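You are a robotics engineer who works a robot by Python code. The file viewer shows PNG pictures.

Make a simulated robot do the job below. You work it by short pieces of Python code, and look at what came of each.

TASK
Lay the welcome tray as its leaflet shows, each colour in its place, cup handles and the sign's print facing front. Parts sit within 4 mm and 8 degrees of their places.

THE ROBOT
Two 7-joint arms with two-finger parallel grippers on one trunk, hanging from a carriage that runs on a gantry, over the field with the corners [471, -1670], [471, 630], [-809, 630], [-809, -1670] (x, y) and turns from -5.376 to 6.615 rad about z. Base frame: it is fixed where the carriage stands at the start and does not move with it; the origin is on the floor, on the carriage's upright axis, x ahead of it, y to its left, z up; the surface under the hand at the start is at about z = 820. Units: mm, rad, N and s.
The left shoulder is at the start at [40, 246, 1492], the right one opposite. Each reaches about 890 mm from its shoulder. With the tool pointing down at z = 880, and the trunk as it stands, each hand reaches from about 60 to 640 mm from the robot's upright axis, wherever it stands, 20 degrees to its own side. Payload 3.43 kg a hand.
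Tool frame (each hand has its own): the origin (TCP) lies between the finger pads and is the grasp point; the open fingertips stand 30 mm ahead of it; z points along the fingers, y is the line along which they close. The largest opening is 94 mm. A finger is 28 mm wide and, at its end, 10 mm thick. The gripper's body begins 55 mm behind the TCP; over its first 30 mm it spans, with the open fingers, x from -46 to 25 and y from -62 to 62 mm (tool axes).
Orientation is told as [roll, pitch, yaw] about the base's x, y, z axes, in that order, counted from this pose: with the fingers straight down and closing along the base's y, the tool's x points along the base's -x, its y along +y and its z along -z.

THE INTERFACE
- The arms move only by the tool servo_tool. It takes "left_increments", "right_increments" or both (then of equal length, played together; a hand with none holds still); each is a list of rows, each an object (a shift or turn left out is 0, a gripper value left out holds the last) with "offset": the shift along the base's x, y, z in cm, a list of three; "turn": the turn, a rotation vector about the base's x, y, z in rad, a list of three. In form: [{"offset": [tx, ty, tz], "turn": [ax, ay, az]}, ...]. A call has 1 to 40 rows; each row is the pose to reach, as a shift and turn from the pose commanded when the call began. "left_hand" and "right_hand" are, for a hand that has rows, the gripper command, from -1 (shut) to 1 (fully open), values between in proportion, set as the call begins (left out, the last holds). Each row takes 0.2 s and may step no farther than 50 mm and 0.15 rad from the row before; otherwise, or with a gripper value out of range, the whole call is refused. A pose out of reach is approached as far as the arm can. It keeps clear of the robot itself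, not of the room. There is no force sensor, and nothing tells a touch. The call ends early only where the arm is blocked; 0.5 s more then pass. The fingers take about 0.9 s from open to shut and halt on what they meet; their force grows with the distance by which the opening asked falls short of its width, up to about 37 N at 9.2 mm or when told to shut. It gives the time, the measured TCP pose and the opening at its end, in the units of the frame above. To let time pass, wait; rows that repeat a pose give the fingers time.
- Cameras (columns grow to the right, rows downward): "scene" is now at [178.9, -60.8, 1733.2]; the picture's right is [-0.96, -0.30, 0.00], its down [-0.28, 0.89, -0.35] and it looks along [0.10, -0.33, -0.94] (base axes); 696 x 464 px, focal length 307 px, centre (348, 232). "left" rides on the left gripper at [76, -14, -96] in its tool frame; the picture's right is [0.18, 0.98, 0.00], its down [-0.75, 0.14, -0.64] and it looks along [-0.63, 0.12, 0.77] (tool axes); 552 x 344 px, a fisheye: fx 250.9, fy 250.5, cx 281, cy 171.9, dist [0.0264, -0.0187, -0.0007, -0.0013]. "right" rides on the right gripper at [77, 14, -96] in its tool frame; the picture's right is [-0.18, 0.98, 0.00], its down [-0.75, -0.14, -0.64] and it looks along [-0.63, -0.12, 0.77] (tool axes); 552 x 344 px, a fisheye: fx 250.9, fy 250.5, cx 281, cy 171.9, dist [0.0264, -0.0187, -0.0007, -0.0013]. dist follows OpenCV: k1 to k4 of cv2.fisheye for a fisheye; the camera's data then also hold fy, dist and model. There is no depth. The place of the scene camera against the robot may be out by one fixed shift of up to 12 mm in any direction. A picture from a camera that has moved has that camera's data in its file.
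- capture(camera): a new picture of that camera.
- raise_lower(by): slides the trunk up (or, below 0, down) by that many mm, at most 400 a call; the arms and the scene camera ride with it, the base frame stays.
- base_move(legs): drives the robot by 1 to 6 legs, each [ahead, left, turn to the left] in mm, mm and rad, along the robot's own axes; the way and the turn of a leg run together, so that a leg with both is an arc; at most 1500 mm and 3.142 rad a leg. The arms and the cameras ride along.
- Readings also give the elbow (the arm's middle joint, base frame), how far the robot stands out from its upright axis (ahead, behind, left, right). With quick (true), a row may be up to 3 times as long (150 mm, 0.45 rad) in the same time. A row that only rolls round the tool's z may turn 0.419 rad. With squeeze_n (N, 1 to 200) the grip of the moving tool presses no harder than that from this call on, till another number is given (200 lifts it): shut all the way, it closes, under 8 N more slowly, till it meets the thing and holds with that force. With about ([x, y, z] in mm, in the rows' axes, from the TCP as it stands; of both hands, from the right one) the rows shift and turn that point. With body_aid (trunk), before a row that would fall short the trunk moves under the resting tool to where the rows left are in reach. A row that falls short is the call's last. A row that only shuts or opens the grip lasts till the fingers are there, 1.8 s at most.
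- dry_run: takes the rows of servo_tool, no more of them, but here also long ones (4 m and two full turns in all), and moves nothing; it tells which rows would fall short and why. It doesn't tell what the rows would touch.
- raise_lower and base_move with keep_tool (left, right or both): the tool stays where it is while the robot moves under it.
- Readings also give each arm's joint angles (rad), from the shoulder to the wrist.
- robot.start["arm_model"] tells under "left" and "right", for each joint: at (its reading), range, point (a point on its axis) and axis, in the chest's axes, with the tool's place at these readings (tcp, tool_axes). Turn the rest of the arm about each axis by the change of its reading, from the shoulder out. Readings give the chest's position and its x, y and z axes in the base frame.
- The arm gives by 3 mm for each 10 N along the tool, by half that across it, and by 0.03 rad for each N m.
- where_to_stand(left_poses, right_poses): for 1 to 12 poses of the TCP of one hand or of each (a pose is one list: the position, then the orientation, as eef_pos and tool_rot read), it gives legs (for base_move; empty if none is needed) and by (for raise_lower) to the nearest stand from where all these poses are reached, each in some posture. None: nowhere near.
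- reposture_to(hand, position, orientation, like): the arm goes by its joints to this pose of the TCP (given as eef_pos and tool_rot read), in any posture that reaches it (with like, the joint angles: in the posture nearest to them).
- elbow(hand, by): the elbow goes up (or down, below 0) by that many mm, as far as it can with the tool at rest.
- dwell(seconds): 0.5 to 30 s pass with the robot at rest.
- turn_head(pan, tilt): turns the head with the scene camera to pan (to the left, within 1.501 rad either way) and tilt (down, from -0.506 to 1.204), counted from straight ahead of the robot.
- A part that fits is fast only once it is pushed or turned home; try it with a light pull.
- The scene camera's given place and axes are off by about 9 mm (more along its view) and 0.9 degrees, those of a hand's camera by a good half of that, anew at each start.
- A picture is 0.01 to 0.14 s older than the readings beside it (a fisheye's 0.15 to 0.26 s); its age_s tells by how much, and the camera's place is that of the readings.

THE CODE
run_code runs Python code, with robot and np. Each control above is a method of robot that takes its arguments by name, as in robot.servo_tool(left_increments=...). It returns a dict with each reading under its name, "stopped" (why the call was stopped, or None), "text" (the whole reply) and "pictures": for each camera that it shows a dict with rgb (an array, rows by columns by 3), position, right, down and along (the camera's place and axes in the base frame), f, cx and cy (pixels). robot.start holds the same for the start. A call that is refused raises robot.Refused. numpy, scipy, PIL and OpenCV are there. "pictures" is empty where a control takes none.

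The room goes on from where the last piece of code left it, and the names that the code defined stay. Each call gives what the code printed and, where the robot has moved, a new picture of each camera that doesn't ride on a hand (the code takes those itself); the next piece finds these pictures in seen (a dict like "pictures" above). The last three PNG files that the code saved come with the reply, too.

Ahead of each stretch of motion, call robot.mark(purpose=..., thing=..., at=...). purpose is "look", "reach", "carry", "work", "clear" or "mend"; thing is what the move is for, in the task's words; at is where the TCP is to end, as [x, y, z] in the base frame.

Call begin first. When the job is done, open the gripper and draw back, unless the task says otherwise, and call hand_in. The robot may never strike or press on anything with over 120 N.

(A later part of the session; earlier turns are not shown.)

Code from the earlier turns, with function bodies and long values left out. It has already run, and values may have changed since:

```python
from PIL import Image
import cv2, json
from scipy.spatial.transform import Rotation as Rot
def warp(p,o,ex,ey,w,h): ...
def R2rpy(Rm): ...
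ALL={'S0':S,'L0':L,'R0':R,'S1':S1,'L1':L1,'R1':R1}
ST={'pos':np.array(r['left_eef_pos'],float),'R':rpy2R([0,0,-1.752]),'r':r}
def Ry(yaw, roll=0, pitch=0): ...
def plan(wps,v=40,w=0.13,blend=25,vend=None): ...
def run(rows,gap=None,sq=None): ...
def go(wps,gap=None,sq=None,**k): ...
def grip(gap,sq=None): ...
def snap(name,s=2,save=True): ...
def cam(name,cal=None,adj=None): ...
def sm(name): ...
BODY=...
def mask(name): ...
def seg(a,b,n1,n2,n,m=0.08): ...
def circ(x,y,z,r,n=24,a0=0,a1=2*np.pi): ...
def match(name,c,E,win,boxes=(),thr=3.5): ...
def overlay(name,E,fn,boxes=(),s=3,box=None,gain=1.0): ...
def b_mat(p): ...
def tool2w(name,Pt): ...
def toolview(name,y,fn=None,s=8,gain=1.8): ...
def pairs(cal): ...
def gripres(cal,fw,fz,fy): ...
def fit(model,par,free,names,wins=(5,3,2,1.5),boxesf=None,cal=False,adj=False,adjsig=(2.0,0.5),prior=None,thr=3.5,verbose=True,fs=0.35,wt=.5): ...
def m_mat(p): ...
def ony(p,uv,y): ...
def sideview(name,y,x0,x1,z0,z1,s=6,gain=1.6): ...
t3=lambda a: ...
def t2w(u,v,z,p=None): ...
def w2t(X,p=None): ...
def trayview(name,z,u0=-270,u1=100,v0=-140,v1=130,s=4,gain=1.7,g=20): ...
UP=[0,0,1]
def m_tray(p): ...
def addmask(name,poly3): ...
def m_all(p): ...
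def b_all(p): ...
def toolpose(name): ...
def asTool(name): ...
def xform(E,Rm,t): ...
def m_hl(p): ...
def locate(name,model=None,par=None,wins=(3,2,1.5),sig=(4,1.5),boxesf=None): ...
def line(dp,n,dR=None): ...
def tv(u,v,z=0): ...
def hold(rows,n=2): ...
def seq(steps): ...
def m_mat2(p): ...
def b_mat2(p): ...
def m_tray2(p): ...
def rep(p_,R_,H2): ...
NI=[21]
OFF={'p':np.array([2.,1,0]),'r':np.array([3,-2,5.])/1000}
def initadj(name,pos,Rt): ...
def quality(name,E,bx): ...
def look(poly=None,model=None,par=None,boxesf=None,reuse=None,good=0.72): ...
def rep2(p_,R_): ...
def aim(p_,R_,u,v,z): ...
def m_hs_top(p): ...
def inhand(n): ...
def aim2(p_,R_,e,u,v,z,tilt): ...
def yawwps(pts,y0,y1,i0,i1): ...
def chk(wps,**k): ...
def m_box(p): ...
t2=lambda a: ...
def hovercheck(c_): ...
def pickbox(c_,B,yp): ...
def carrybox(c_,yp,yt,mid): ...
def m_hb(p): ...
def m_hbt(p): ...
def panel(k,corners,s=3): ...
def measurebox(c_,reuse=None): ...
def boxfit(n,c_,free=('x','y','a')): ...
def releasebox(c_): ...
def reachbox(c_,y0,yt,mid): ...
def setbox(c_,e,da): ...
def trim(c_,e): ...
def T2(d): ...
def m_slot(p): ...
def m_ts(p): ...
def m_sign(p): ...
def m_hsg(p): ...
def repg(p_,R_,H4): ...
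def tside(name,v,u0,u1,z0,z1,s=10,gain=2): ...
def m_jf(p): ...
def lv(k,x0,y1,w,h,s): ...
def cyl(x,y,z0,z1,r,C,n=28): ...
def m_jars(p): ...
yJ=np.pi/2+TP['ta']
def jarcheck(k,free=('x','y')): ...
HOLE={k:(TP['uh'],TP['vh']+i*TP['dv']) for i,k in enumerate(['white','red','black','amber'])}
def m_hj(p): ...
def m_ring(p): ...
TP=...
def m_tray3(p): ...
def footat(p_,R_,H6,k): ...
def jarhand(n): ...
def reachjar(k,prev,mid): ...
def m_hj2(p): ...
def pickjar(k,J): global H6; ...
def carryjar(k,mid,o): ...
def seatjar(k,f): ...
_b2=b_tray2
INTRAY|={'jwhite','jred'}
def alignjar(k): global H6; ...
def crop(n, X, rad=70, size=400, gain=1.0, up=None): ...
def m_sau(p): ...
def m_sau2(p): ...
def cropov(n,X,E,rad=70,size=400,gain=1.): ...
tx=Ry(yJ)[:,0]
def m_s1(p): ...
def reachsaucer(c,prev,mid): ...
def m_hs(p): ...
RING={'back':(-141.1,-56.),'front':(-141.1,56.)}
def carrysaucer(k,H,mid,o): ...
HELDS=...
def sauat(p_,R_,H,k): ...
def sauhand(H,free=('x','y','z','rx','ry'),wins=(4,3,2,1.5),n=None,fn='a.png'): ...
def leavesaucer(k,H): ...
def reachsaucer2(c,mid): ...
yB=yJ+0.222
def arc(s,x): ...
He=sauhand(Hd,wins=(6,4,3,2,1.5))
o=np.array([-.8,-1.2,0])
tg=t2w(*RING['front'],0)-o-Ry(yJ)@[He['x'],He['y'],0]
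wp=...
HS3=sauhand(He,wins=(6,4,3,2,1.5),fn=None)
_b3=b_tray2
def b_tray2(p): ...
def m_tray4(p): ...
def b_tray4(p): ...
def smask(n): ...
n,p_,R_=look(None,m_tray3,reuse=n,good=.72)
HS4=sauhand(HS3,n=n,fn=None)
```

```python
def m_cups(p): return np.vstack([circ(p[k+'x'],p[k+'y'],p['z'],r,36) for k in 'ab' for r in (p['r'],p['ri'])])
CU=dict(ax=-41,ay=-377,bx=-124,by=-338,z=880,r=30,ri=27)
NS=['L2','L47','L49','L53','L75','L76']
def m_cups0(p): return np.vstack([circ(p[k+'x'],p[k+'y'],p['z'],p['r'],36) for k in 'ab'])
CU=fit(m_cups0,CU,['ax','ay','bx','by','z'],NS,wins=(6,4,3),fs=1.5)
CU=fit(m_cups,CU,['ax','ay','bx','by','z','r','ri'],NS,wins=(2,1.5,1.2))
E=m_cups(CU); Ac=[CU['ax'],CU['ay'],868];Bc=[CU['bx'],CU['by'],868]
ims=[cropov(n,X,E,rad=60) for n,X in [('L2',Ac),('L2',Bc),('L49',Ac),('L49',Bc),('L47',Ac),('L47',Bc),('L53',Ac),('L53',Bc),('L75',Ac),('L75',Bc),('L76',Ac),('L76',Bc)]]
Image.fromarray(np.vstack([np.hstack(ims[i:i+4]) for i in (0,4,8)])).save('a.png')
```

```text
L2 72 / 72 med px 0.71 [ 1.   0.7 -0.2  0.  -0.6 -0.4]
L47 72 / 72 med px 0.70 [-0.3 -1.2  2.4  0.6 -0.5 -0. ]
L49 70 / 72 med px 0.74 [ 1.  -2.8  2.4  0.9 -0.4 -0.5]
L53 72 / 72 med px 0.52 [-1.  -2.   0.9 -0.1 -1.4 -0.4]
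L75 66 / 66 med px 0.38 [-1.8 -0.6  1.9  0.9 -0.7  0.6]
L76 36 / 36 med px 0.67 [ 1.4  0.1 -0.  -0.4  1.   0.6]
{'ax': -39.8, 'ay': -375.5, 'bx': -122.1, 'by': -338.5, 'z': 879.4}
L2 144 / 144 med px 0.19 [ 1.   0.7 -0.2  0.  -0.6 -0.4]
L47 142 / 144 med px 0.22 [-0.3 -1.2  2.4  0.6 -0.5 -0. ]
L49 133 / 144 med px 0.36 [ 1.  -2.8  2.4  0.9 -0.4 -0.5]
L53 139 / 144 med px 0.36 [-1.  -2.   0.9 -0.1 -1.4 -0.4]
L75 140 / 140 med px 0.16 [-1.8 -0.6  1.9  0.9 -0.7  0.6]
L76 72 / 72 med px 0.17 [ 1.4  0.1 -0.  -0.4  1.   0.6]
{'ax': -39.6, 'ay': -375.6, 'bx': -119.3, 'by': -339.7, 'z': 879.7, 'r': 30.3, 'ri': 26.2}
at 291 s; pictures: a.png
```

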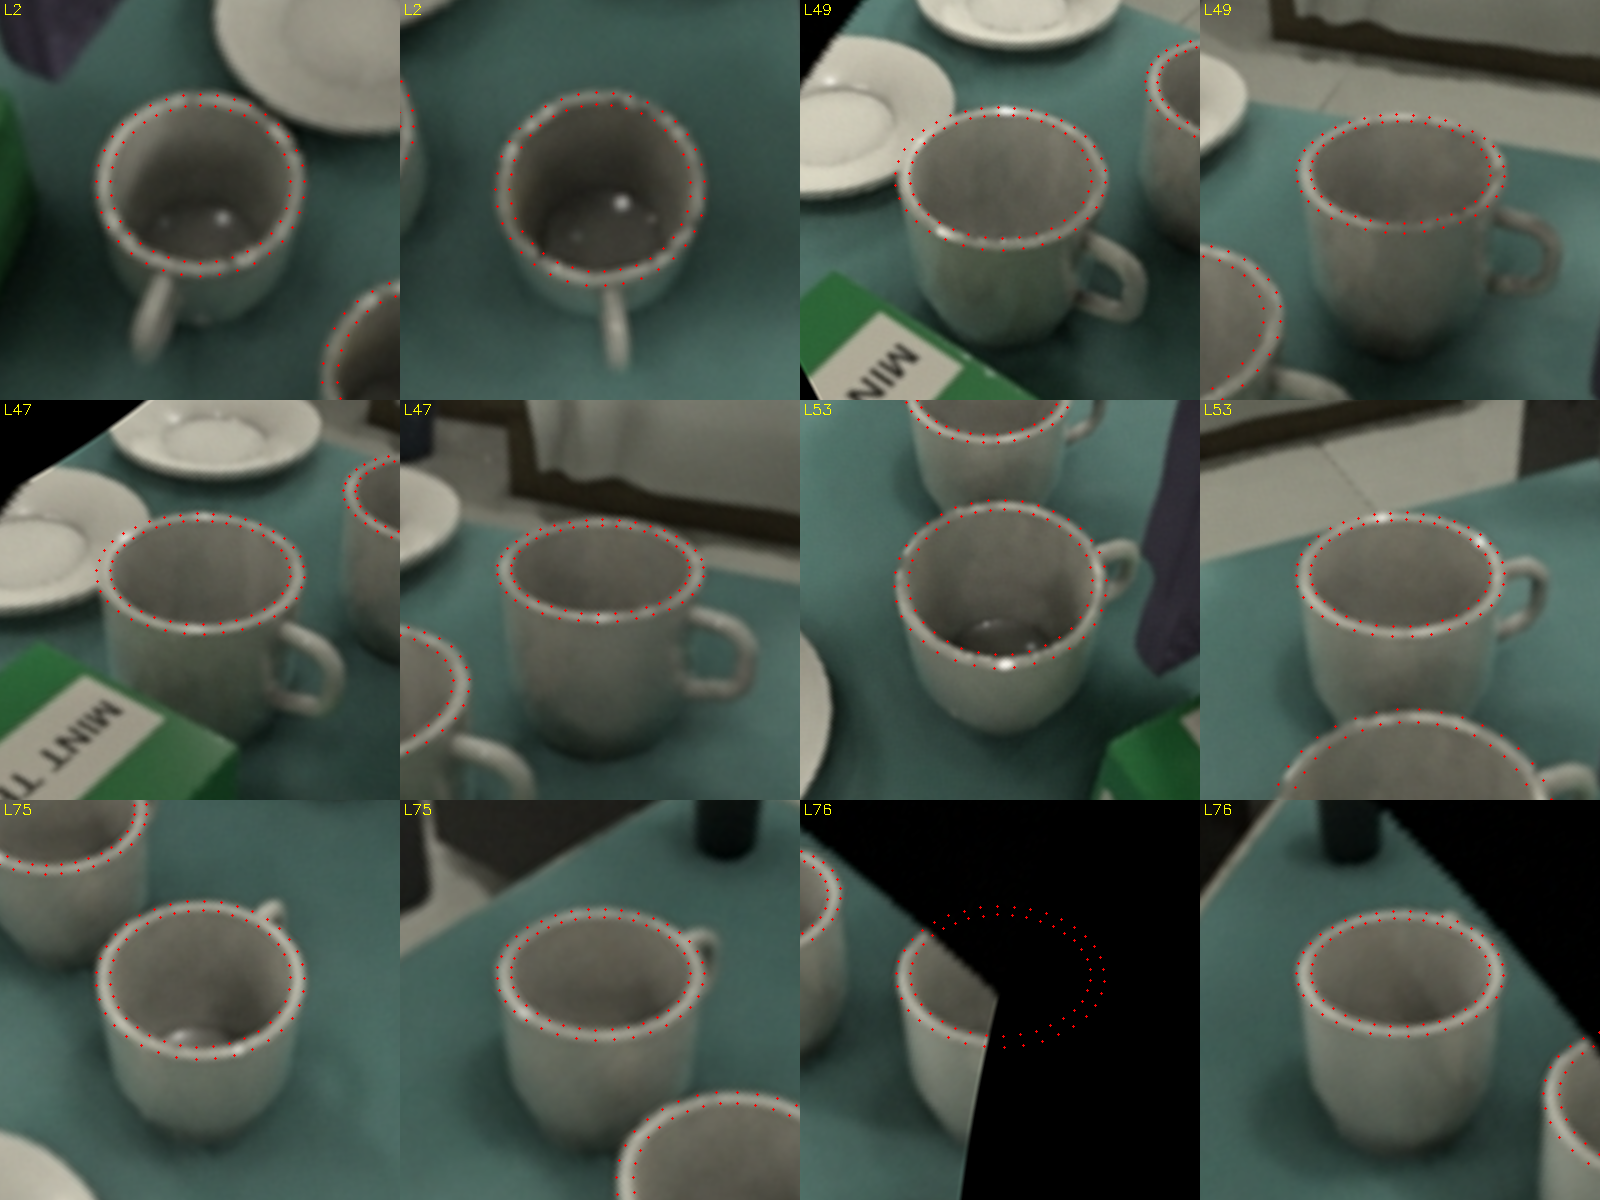

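```python
def planeview(n,c,a,s=6):
    d=np.array([np.cos(a),np.sin(a),0]); im=warp(cam(n),np.r_[c,890]+d*10,d/s,[0,0,-1/s],50*s,65*s).copy()
    im=np.clip(255*(im/255.)**(1/1.3),0,255).astype(np.uint8)
    for r in range(10,60,10):
        for z in range(830,890,10): cv2.drawMarker(im,((r-10)*s,(890-z)*s),(255,255,0),cv2.MARKER_CROSS,4,1)
    cv2.putText(im,n,(3,14),0,.5,(255,255,0),1); return im
cA=[CU['ax'],CU['ay']]; cB=[CU['bx'],CU['by']]
r1=np.hstack([planeview(n,cA,np.radians(90)) for n in ['L47','L49','L53']]+[planeview(n,cB,np.radians(83)) for n in ['L47','L49']])
Image.fromarray(r1).save('a.png')
def polar(n,c,z,s=8):
    im=warp(cam(n),[c[0]+35,c[1]+15,z],[-1/s,0,0],[0,1/s,0],70*s,50*s).copy()
    for a in range(70,111,5):
        for r in (30,40,50):
            cv2.drawMarker(im,(int(round((35-r*np.cos(np.radians(a)))*s)),int(round((r*np.sin(np.radians(a))-15)*s))),(255,0,0) if a==90 else (255,255,0),cv2.MARKER_CROSS,4,1)
    return im
Image.fromarray(np.hstack([polar('L2',cA,868),polar('L2',cB,868)])).save('b.png')
```

```text
at 291 s; pictures: a.png, b.png
```

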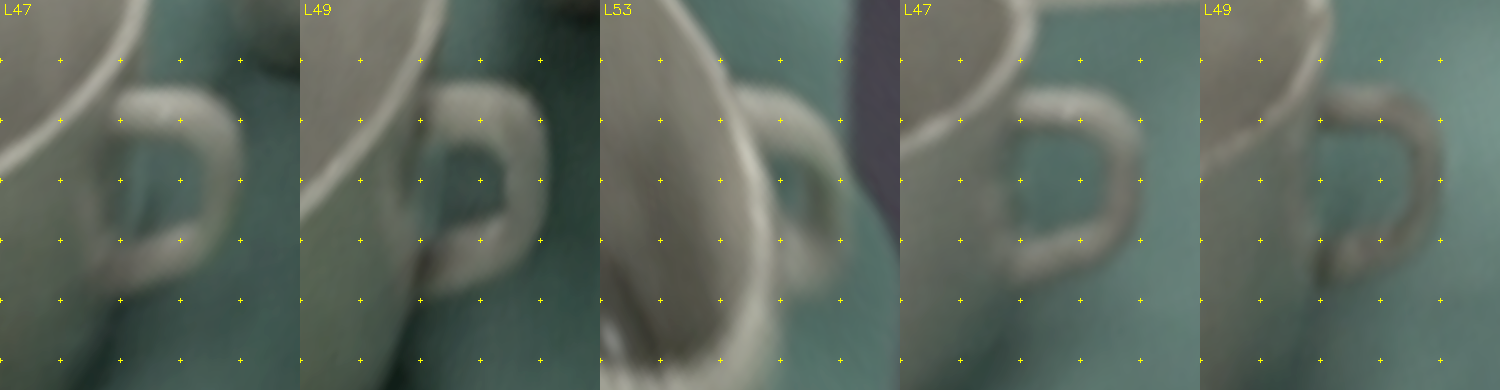

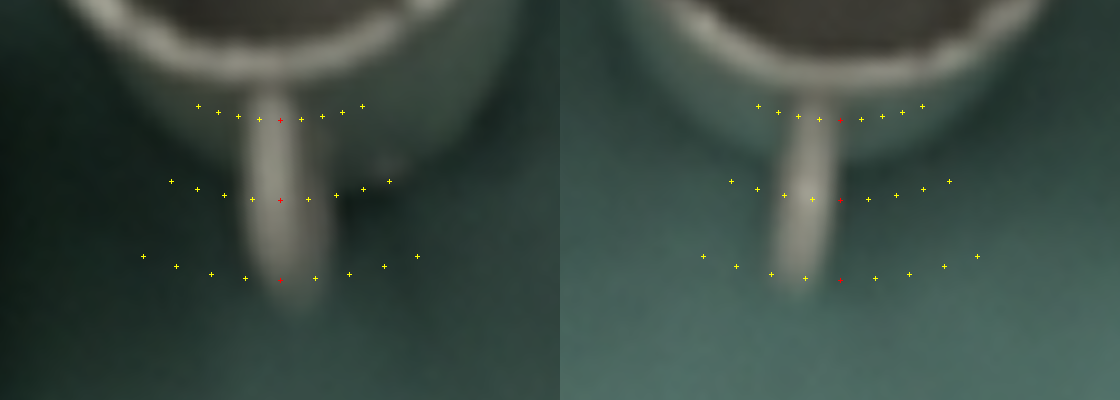

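```python
p0=ST['pos'].copy()
robot.mark(purpose="clear",thing="saucer",at=(p0-tx*9+[0,0,46]).round().tolist())
run([(p0+[0,0,2],ST['R'])]*4,gap=94)
n='L%d'%NI[0]; NI[0]+=1; snap(n,save=False); smask(n)
n,p_,R_=look(None,m_tray3,reuse=n,good=.72); HS5=sauhand(HS4,n=n,fn=None); g=sauat(p_,R_,HS5,'front')
assert abs(g[0]+141.1)<2.5 and abs(g[1]-56)<2.5
INTRAY.add('sfront')
def m_cup(p):
    E=[circ(p['x'],p['y'],p['z'],p['r'],48),circ(p['x'],p['y'],p['z'],p['ri'],40)]
    d=np.array([np.cos(p['a']),np.sin(p['a']),0]); e=np.array([-d[1],d[0],0]); c=np.array([p['x'],p['y'],p['z']-8])
    for sg in(-1,1): E.append(seg(c+d*39+e*sg*p['hw'],c+d*44+e*sg*p['hw'],UP,UP,4,0))
    return np.vstack(E)
def hovercup(c,a):
    n='L%d'%NI[0]; NI[0]+=1; snap(n,save=False); initadj(n,ST['pos'],ST['R'])
    K=dict(x=c[0],y=c[1],z=880,r=30.3,ri=26.4,a=a,hw=3.3)
    K=fit(lambda p:m_cup(p)[:48],K,['x','y'],[n],wins=(7,5,3),fs=1.5); K=fit(m_cup,K,['x','y','r','ri','a','hw'],[n],wins=(3,2,1.5),prior={'hw':(3.3,.5)}); print('q',quality(n,m_cup(K),()))
    overlay(n,m_cup(K),'a.png',s=4,box=(130,40,430,260),gain=1.3); return K
p0=ST['pos'].copy(); X=np.array([CU['ax']+2.5,CU['ay']+1,0]); aA=1.571
go([(p0-tx*7+[0,0,8],None,8),(p0-tx*9+[0,0,40],None,22)][:1]) if False else None
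wp=[(p0-tx*7+[0,0,8],None,8),(p0-tx*9+[0,0,46],None,22),([370,-215,938],Ry(yJ+.05),43),([150,-325,940],Ry(yJ+.17),43),(X+[25,3,936],Ry(aA),40),(X+[0,0,922],Ry(aA),18)]
assert chk(wp+[(X+[0,0,890],None),(X+[0,0,950],None)])
robot.mark(purpose="reach",thing="cup",at=(X+[0,0,890]).round().tolist())
rows=hold(plan(wp),2); run(rows[:8]); run(rows[8:],gap=75)
KA=hovercup(X,aA)
```

```text
t 292.2 pos [488.1, -199.2, 886.1] rot [-0.001, 0.001, 1.322] gap 94.1 | err [-2.2  1.3  0.1] [-1. -1.  0.] | q [1.1, 1.88, -2.23, 1.78, -0.46, -0.05, -1.82] cz 1389.7 
L128 q 0.83 tool [ 488.4 -201.1  886.6] rp [-3.4  2.1] yaw 1.3255 | -cmd [-1.9 -0.6  0.6] [-2.8 -2.8  3.7]
L128t 79 / 86 med px 0.12 
{'x': 28.7, 'y': 0.3, 'z': 23.2, 'rx': 6.1, 'ry': 1.2}
q 0.75
rim centre uv [-142.1   55.4] z 863.5 foot 848.4 off [-1.  -0.6]
t 294.3 pos [337.6, -229.2, 937.8] rot [-0.001, -0.001, 1.385] gap 94.1 | err [-2.2  1.2 -0.4] [ 1. -1. -3.] | q [1.13, 1.88, -2.06, 2.23, -0.72, -0.39, -1.43] cz 1389.7 
t 297.4 pos [-41.1, -374.8, 921.5] rot [0.003, -0.002, 1.569] gap 74.9 | err [-4.  -0.2 -0.5] [ 2.  3. -2.] | q [1.22, 0.55, -1.82, 1.92, -1.26, -0.42, -0.05] cz 1385.8 
L129 47 / 48 med px 0.43 [-0.1 -1.4  2.1  1.9 -0.1 -0.4]
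{'x': -36.2, 'y': -372.8}
L129 90 / 96 med px 0.23 [-0.1 -1.4  2.1  1.9 -0.1 -0.4]
{'x': -36.1, 'y': -372.8, 'r': 30.1, 'ri': 27.0, 'a': 1.571, 'hw': 2.6}
q 0.6212585105033112
at 297 s; pictures: scene, a.png
```

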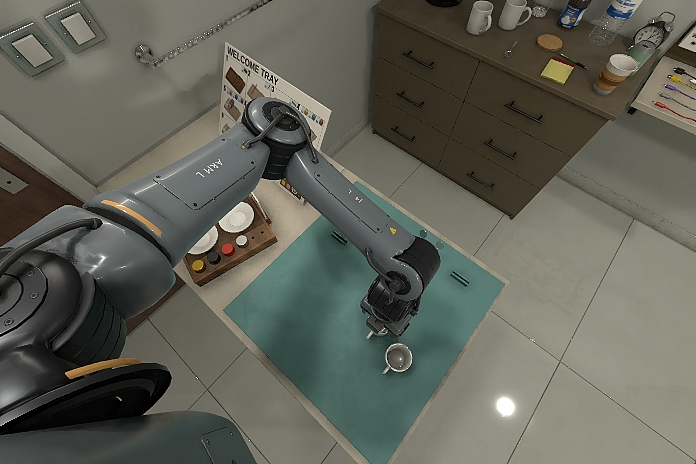

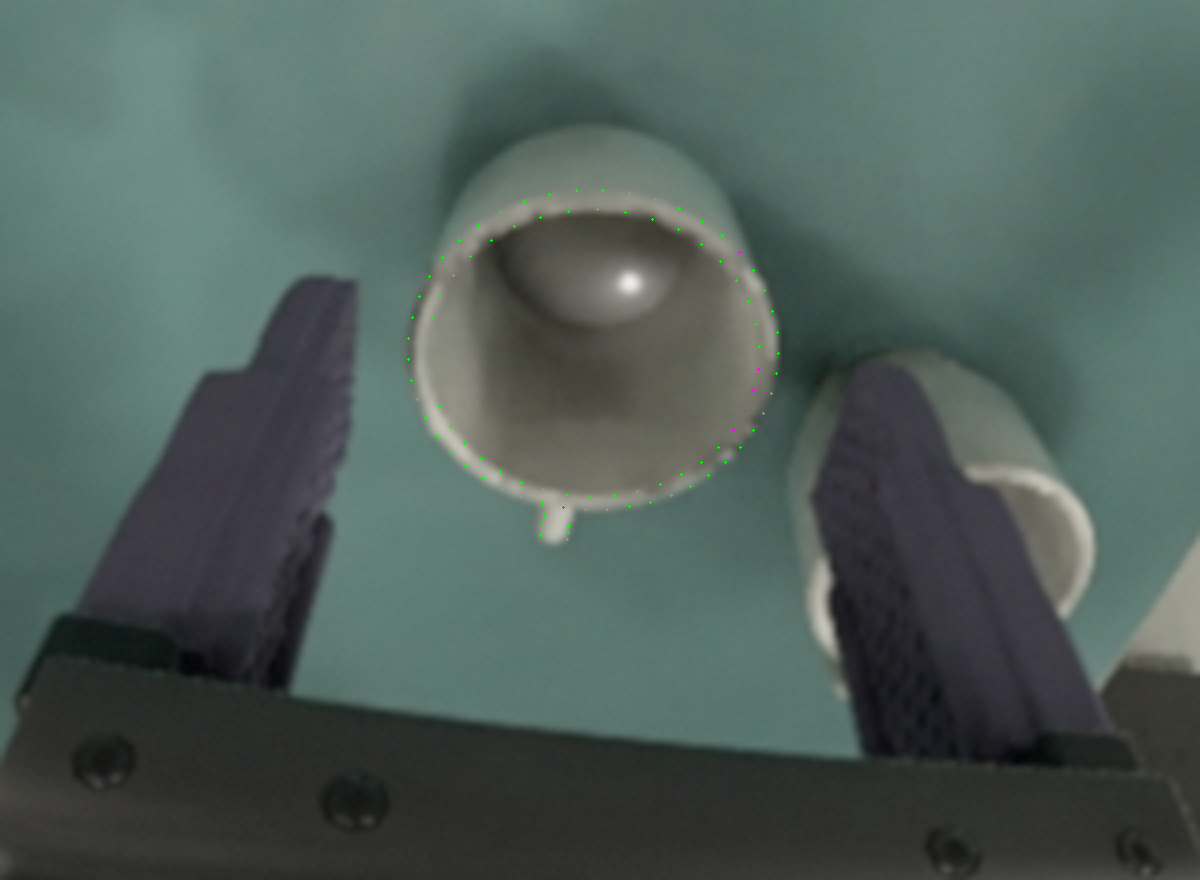

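```python
def m_hc(p):
    E=m_cup(dict(x=0,y=0,z=0,r=p['r'],ri=p['ri'],a=np.pi+p['a'],hw=p['hw']))
    R_=Rot.from_rotvec([p['rx']/1000,p['ry']/1000,0]).as_matrix()@np.diag([1,-1,-1.])
    return np.hstack([E[:,:3]@R_.T+[p['x'],p['y'],p['z']]]+[E[:,k:k+3]@R_.T for k in (3,6,9)])
CM=[None]
def cuphand(H,free=('x','y','z','a'),wins=(4,3,2,1.5),n=None,fn='a.png'):
    if n is None: n='L%d'%NI[0]; NI[0]+=1; snap(n,save=False)
    if CM[0] is None: CM[0]=mask(n).copy()
    t=asTool(n); ALL[t]['mask']=CM[0].copy()
    H=fit(m_hc,H,list(free),[t],wins=wins); print('q %.2f'%quality(t,m_hc(H),()))
    if fn: overlay(t,m_hc(H),fn,s=4,box=(130,40,430,260),gain=1.3)
    return H
go([([KA['x']-1.3,KA['y'],890],None,14)])
grip(0,sq=20)
HC=cuphand(dict(x=0,y=0,z=10,r=30.1,ri=27,a=0,hw=2.6,rx=0,ry=0))
```

```text
t 298.7 pos [-40.0, -373.6, 891.4] rot [0.003, -0.002, 1.569] gap 74.9 | err [-2.6 -0.8  1.4] [ 2.  3. -2.] | q [1.18, 0.53, -1.86, 1.84, -1.18, -0.45, -0.12] cz 1390.2 
t 300.1 pos [-39.8, -373.6, 891.3] rot [0.003, -0.002, 1.569] gap 59.1 | err [-2.4 -0.8  1.3] [ 2.  3. -2.] | q [1.18, 0.53, -1.86, 1.84, -1.18, -0.45, -0.12] cz 1390.2 
L130t 65 / 69 med px 0.30 
{'x': 0.1, 'y': 0.3, 'z': 10.0, 'a': -0.01}
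q 0.59
at 300 s; pictures: scene, a.png
```

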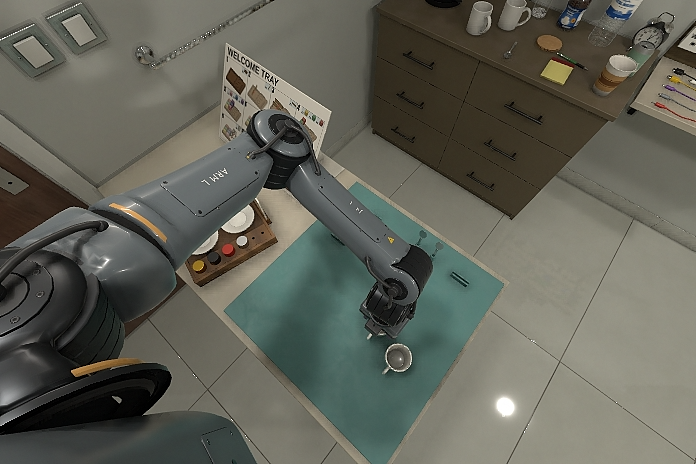

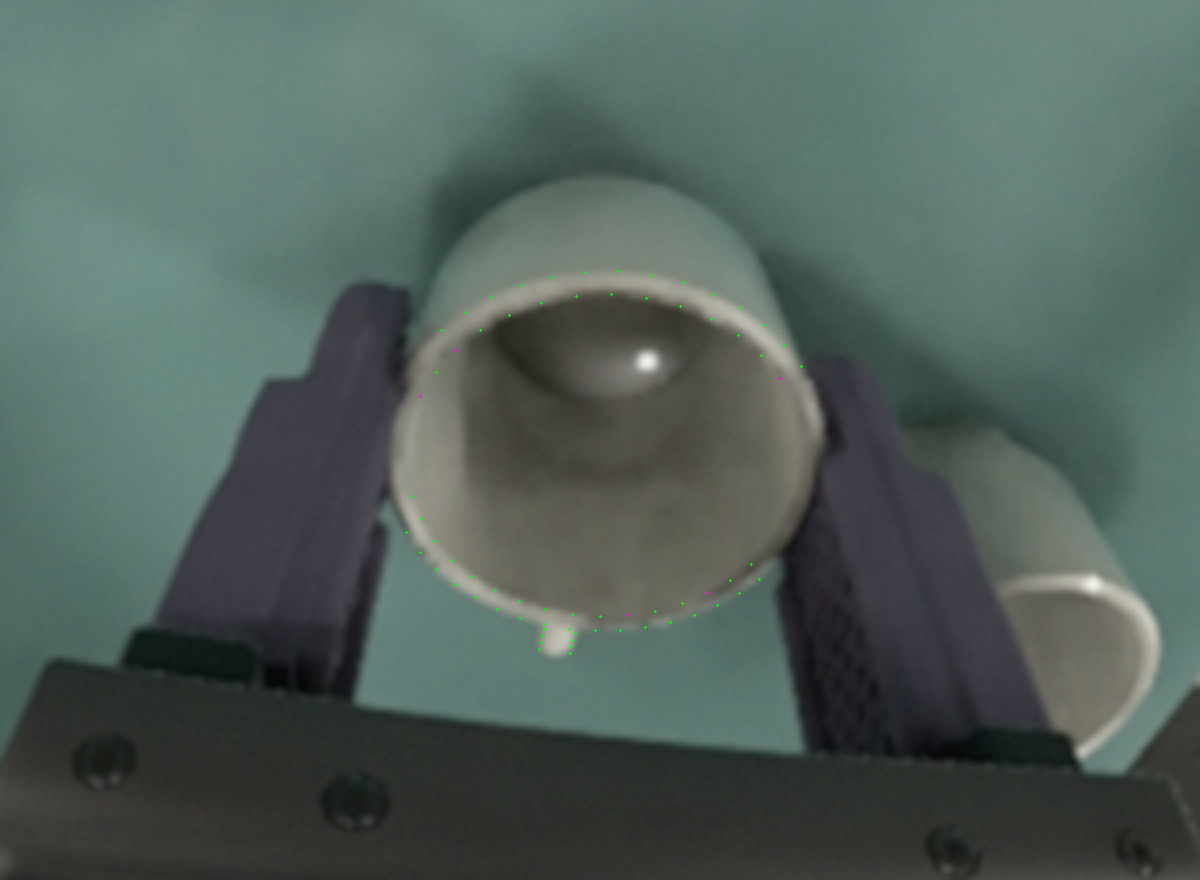

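```python
SAU={'back':(-140.5,-56.6),'front':(-141.9,55.5)}
def m_tray5(p):
    E=[m_tray2(p)]; uv=w2t(E[0][:,:3],p); d=np.hypot(uv[:,0]+139.5,np.abs(uv[:,1])-55.9)
    return E[0][d>50]
def carrycup(k,H,mid,o):
    robot.mark(purpose="carry",thing="cup",at=t2w(*SAU[k],917).round().tolist())
    p0=ST['pos'].copy(); y0=R2rpy(ST['R'])[2]; y1=yJ-H['a']; R1=Ry(y1)
    tg=t2w(*SAU[k],0)-o*[1,1,0]-R1@[H['x'],H['y'],0]
    pts=[(p0+[0,0,16],14)]+mid+[(tg+tv(-115,4,950),40),(tg+tv(-8,0,948),32),(tg+[0,0,925],15)]
    wp=yawwps(pts,y0,y1,1,len(pts)-3); assert chk(wp); run(hold(plan(wp),2)); OFF['p']=o.copy(); OFF['r']=np.array([0,0,-.002])
carrycup('back',HC,[([20,-372,932],32)],np.array([-.7,-1.0,0]))
HC2=cuphand(HC,free=('x','y','z','a','rx','ry'),fn=None)
n='L%d'%(NI[0]-1); overlay(n,None,'b.png',s=2.5,gain=1.2)
```

```text
t 304.4 pos [454.7, -336.2, 925.6] rot [-0.004, -0.003, 1.326] gap 59.1 | err [-1.4  0.6  0.6] [ 2. -5. -6.] | q [1.16, 1.73, -1.91, 1.75, -0.83, -0.06, -1.65] cz 1386.6 
L131t 60 / 67 med px 0.25 
{'x': 2.3, 'y': 0.3, 'z': 7.0, 'a': -0.019, 'rx': 7.1, 'ry': 53.4}
q 0.58
at 304 s; pictures: scene, b.png
```

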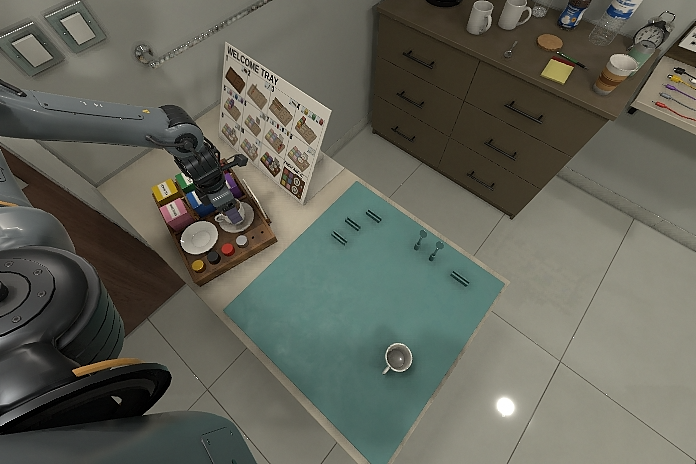

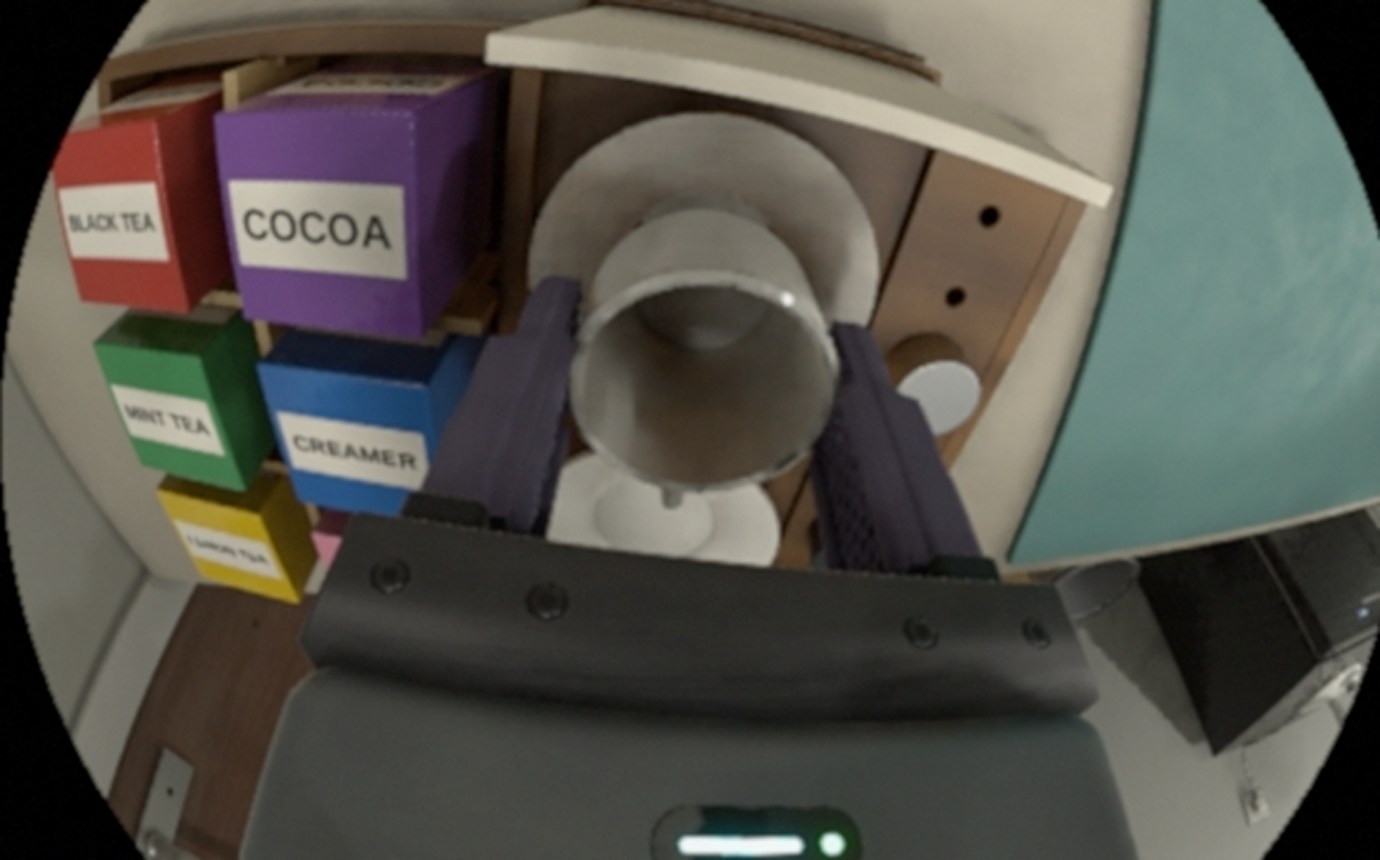

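```python
HC2=cuphand(HC,n='L131',fn=None)
def cmask(n):
    m=np.zeros((344,552),np.uint8); cv2.circle(m,(276,172),268,1,-1); cv2.fillPoly(m,[BODY],0)
    cv2.fillPoly(m,[(np.array([[535,275],[585,272],[600,240],[650,205],[720,198],[790,235],[830,315],[875,322],[925,400],[1000,570],[815,575],[810,470],[700,515],[620,490],[575,430],[550,545],[395,515],[480,330]])/2.5).astype(np.int32)],0)
    m[:3]=0; ALL[n]['mask']=m
def b_tray5(p): return b_tray4(p)+[(*t2w(-143.5,-126.2,0,p)[:2],p['ta'],92,7,851,944)]+[(*t2w(*HOLE[k],0,p)[:2],p['ta'],36,36,845,869) for k in HOLE]
def cupat(p_,R_,H,k):
    c=p_+R_@[H['x'],H['y'],H['z']+54.3]; uv=w2t(c[None])[0]; a=R2rpy(R_)[2]+H['a']-yJ
    print('base uv',uv[:2].round(1),'z %.1f'%c[2],'off saucer',(uv[:2]-SAU[k]).round(1),'off ring',(uv[:2]-RING[k]).round(1),'handle deg %.1f'%np.degrees(a)); return np.r_[uv[:2],c[2]]
def fitsau(n,k):
    c=t2w(*SAU[k],0); S=dict(x=c[0],y=c[1]); m=lambda p:circ(p['x'],p['y'],863.5,50.2,64)
    S=fit(m,S,['x','y'],[n],wins=(3,2,1.5),verbose=False,prior={'x':(c[0],2),'y':(c[1],2)}); uv=w2t(np.array([[S['x'],S['y'],0]]))[0]; print(k,'saucer uv',uv[:2].round(1),'q %.2f'%quality(n,m(S),())); return uv[:2]
cmask('L131'); n,p_,R_=look(None,m_tray5,boxesf=b_tray5,reuse='L131',good=.72)
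fitsau(n,'back'); fitsau(n,'front'); g=cupat(p_,R_,HC2,'back')
overlay(n,m_tray5(TP),'b.png',b_tray5(TP),s=2.5,gain=1.3)
```

```text
L131t 60 / 71 med px 0.26 
{'x': -0.6, 'y': 0.2, 'z': 11.3, 'a': -0.013}
q 0.55
L131 q 0.87 tool [ 455.8 -338.   925. ] rp [-5.1 -2.7] yaw 1.3297 | -cmd [-0.4 -1.3 -0. ] [ 1.4 -5.6 -2.4]
back saucer uv [-140.4  -56.8] q 0.95
front saucer uv [-141.3   54.5] q 0.98
base uv [-139.7  -55.9] z 859.4 off saucer [0.8 0.7] off ring [1.4 0.1] handle deg -0.3
at 304 s; pictures: b.png
```

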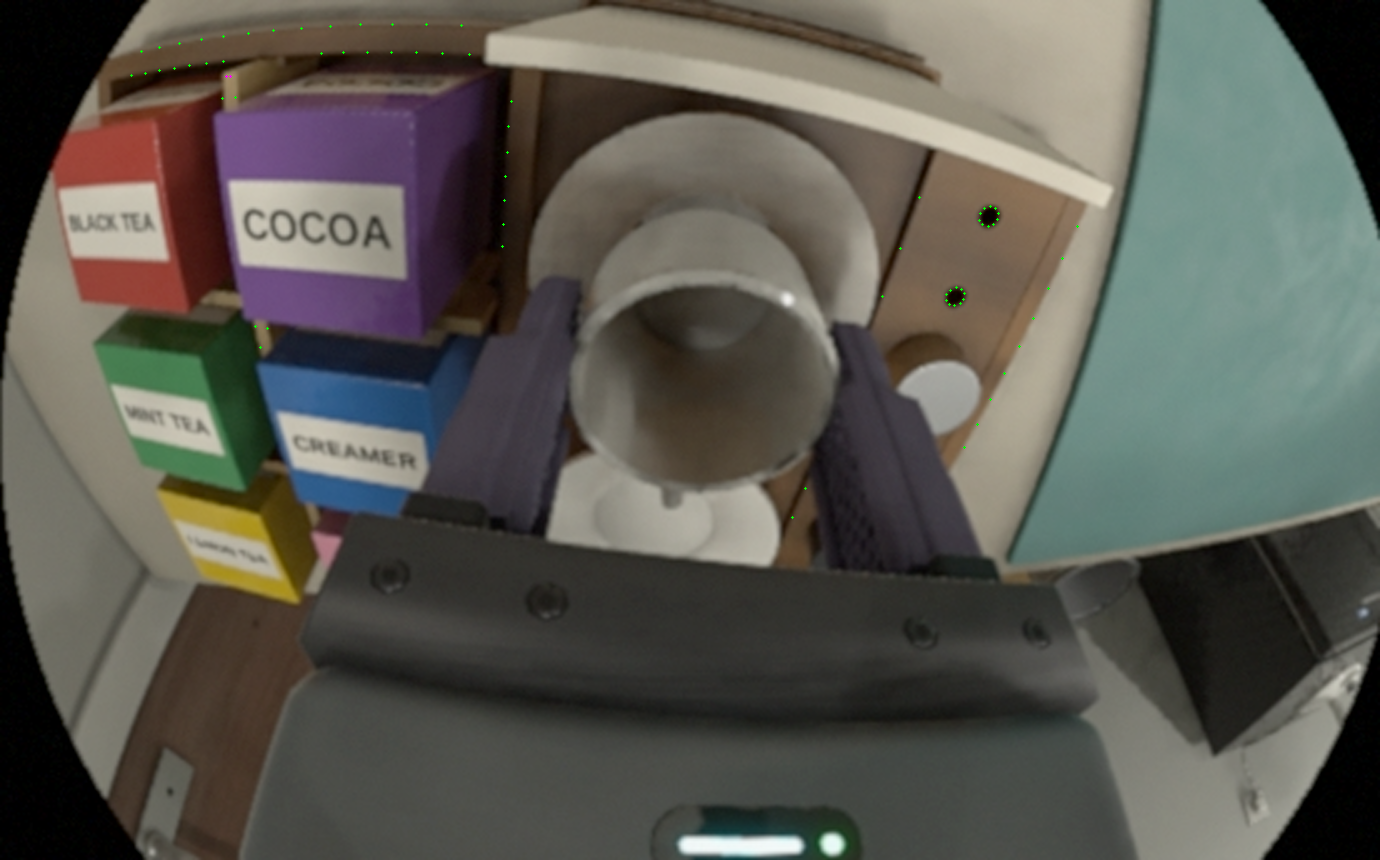

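```python
run(hold(seq([(tv(-.7,0,-5.5),2),([0,0,-3.8],2)]),2))
n='L%d'%NI[0]; NI[0]+=1; snap(n,save=False); cmask(n)
n,p_,R_=look(None,m_tray5,boxesf=b_tray5,reuse=n,good=.72)
HC3=cuphand(HC,free=('x','y','a'),n=n,fn=None); fitsau(n,'back'); g=cupat(p_,R_,HC3,'back')
overlay(n,None,'b.png',s=2.5,gain=1.2)
```

```text
t 305.8 pos [452.7, -337.2, 918.7] rot [0.004, -0.002, 1.326] gap 59.1 | err [-2.7 -0.6  3. ] [ 3.  3. -6.] | q [1.15, 1.71, -1.92, 1.74, -0.81, -0.05, -1.64] cz 1386.6 
L132 q 0.90 tool [ 454.5 -338.1  918.2] rp [-1.3 -3.4] yaw 1.3295 | -cmd [-0.9 -1.5  2.5] [ 3.  -2.  -2.6]
L132t 58 / 69 med px 0.31 
{'x': 0.2, 'y': 0.4, 'a': -0.026}
q 0.51
back saucer uv [-140.4  -56.9] q 0.89
base uv [-141.3  -57. ] z 853.9 off saucer [-0.8 -0.4] off ring [-0.2 -1. ] handle deg -1.0
at 306 s; pictures: scene, b.png
```

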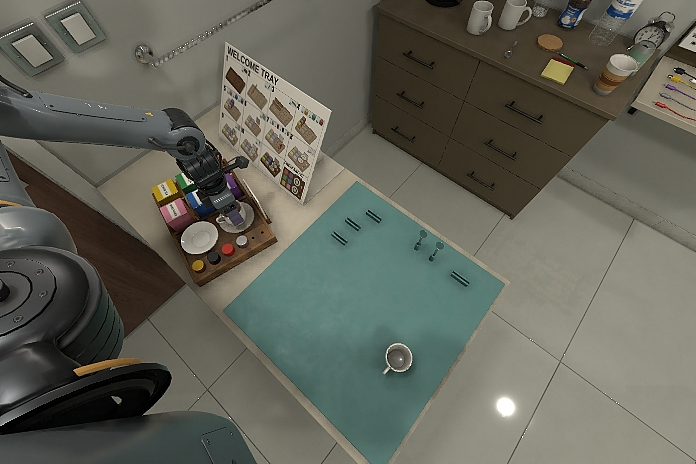

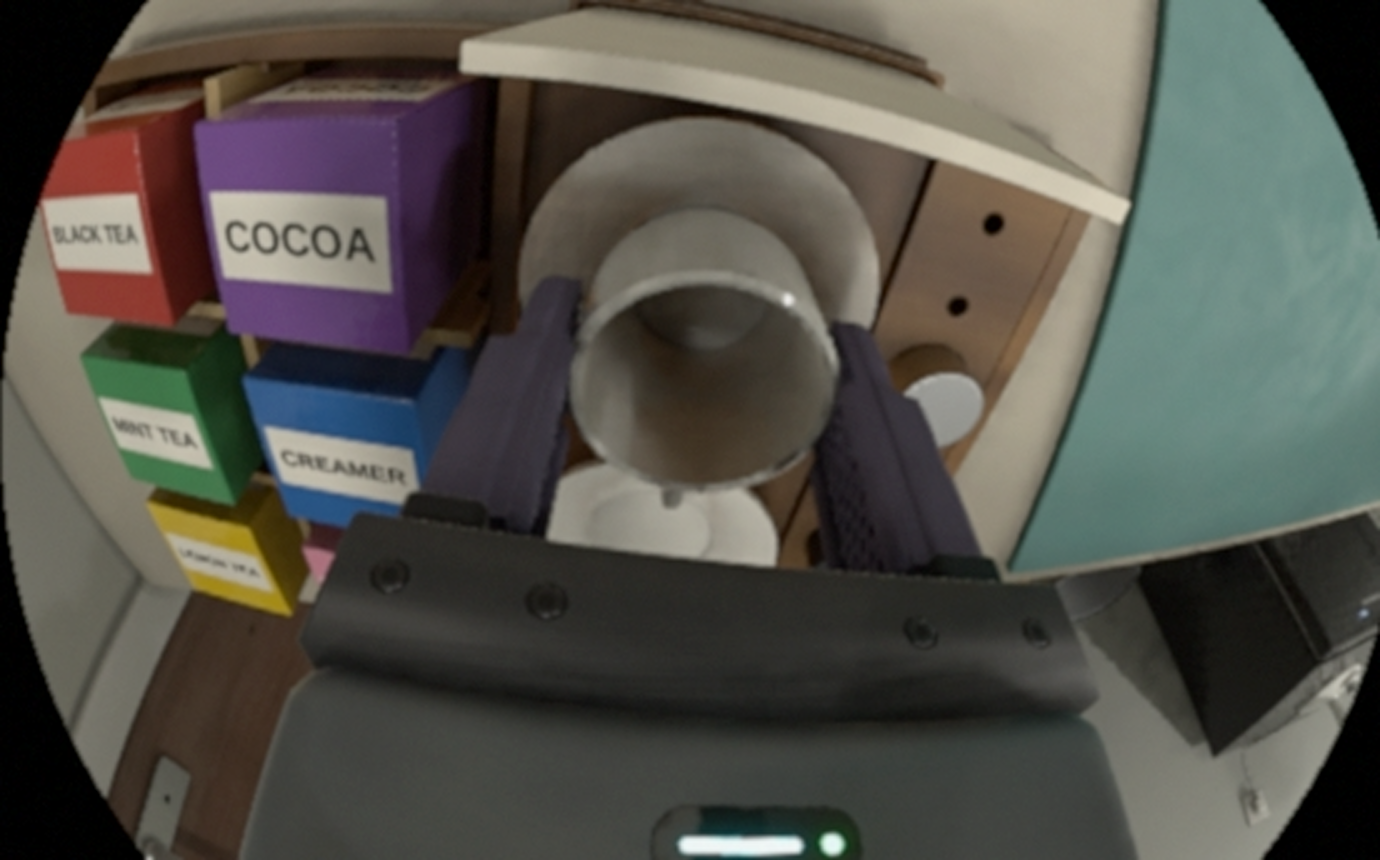

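```python
p0=ST['pos'].copy()
robot.mark(purpose="clear",thing="cup",at=(p0+[0,0,40]).round().tolist())
run([(p0+[0,0,2.3],ST['R'])]*4,gap=75)
n='L%d'%NI[0]; NI[0]+=1; snap(n,save=False)
def cmask2(n):
    m=mask(n); cv2.fillPoly(m,[(np.array([[575,300],[600,240],[650,205],[720,198],[790,235],[845,340],[810,470],[700,515],[620,490],[560,400]])/2.5).astype(np.int32)],0)
cmask2(n)
n,p_,R_=look(None,m_tray5,boxesf=b_tray5,reuse=n,good=.72)
HC4=cuphand(HC,free=('x','y','a'),n=n,fn='a.png'); fitsau(n,'back'); g=cupat(p_,R_,HC4,'back')
a=ALL['L132']['rgb'][60:220,210:350]; b=ALL[n]['rgb'][60:220,210:350]
Image.fromarray(cv2.resize(np.hstack([a,b]),None,fx=5,fy=5,interpolation=cv2.INTER_CUBIC)).save('b.png')
```

```text
t 306.7 pos [452.7, -337.2, 918.7] rot [0.004, -0.002, 1.326] gap 75.4 | err [-2.7 -0.6  0.7] [ 3.  3. -6.] | q [1.15, 1.71, -1.92, 1.73, -0.81, -0.05, -1.65] cz 1386.6 
L133 q 0.90 tool [ 454.7 -338.1  918.3] rp [ 0.3 -2.6] yaw 1.3296 | -cmd [-0.8 -1.5  0.3] [ 2.6 -0.4 -2.5]
L133t 62 / 69 med px 0.31 
{'x': 0.0, 'y': 0.4, 'a': -0.024}
q 0.56
back saucer uv [-140.4  -56.9] q 0.84
base uv [-141.3  -56.9] z 854.0 off saucer [-0.8 -0.3] off ring [-0.2 -0.9] handle deg -0.9
at 307 s; pictures: scene, a.png, b.png
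```

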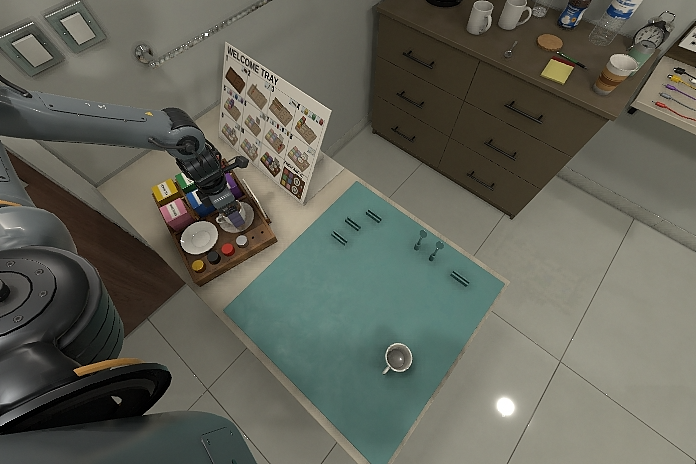

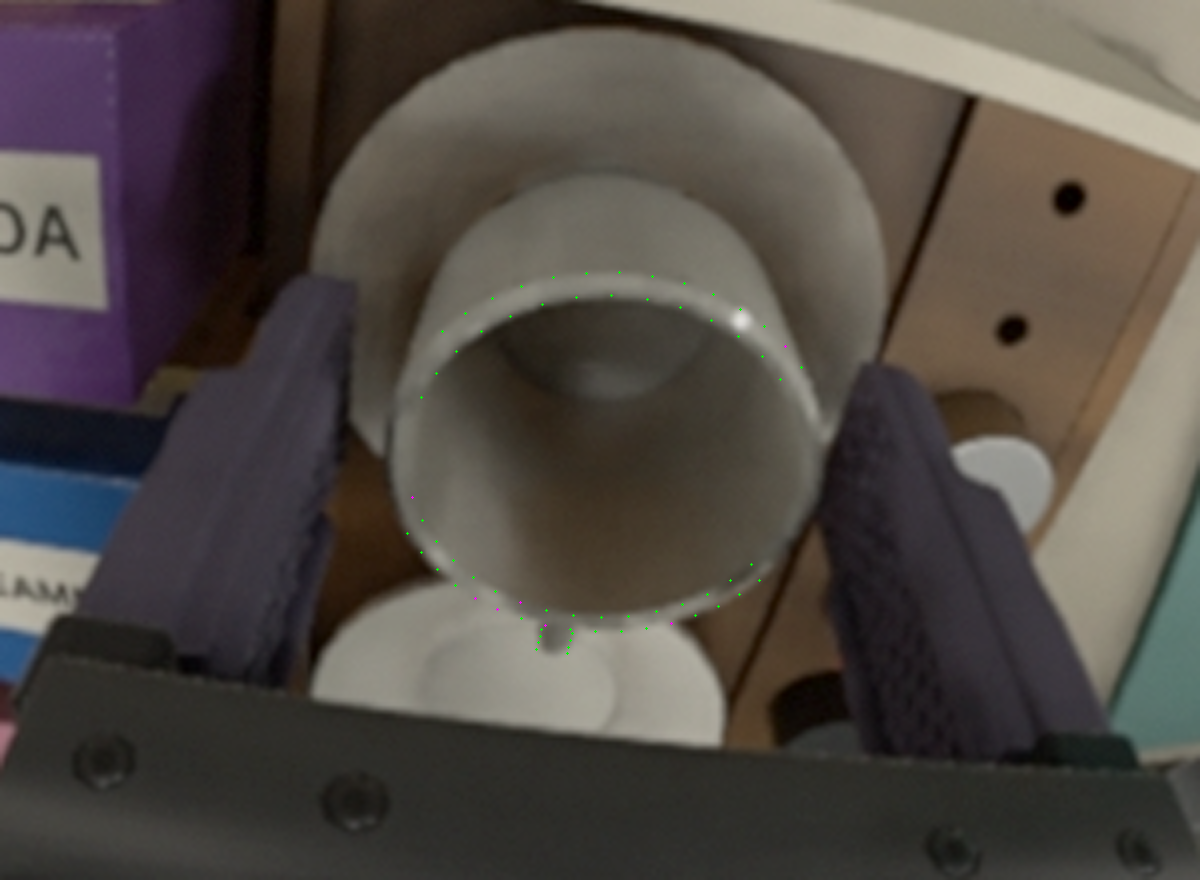

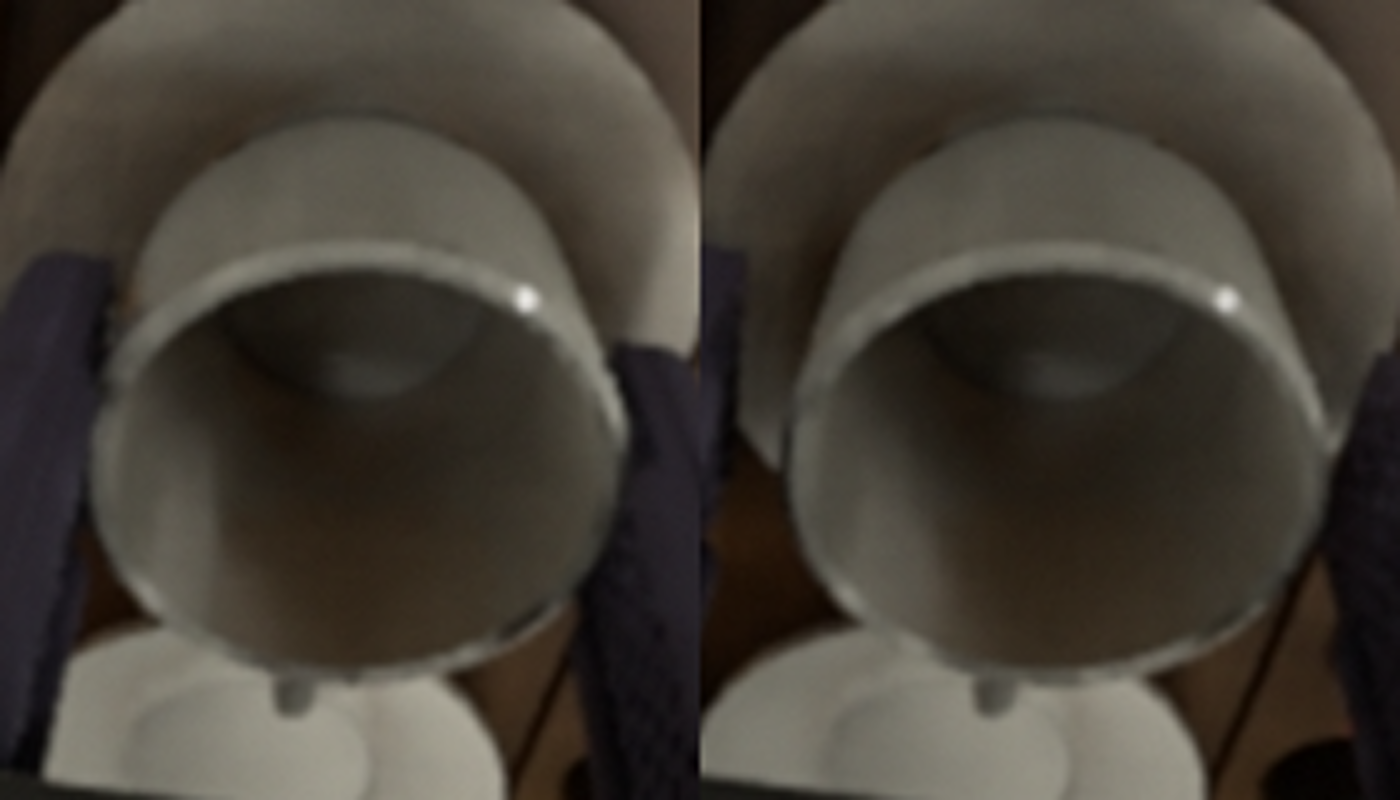

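```python
p0=ST['pos'].copy(); X=np.array([CU['bx']+3,CU['by']+2,0]); aB=1.457
wp=[(p0+[0,0,33],None,18),([370,-320,950],Ry(yJ+.03),40),([100,-335,942],Ry(aB-.04),43),(X+[28,0,934],Ry(aB),40),(X+[0,0,922],Ry(aB),18)]
assert chk(wp+[(X+[0,0,890],None),(X+[0,0,950],None)])
robot.mark(purpose="reach",thing="cup",at=(X+[0,0,890]).round().tolist())
run(hold(plan(wp),2))
KB=hovercup(X,aB)
```

```text
t 311.0 pos [-119.0, -337.6, 924.2] rot [0.003, 0.004, 1.457] gap 75.4 | err [-2.7  0.1  2.2] [-4.  3. -0.] | q [1.3, 0.27, -1.94, 1.86, -1.21, -0.37, 0.06] cz 1387.7 
L134 47 / 48 med px 0.35 [ 3.1 -3.7  2.6  1.9  0.3 -0.4]
{'x': -116.0, 'y': -337.2}
L134 92 / 96 med px 0.19 [ 3.1 -3.7  2.6  1.9  0.3 -0.4]
{'x': -116.0, 'y': -337.3, 'r': 30.1, 'ri': 27.0, 'a': 1.458, 'hw': 2.7}
q 0.6493178072634311
at 311 s; pictures: scene, a.png
```

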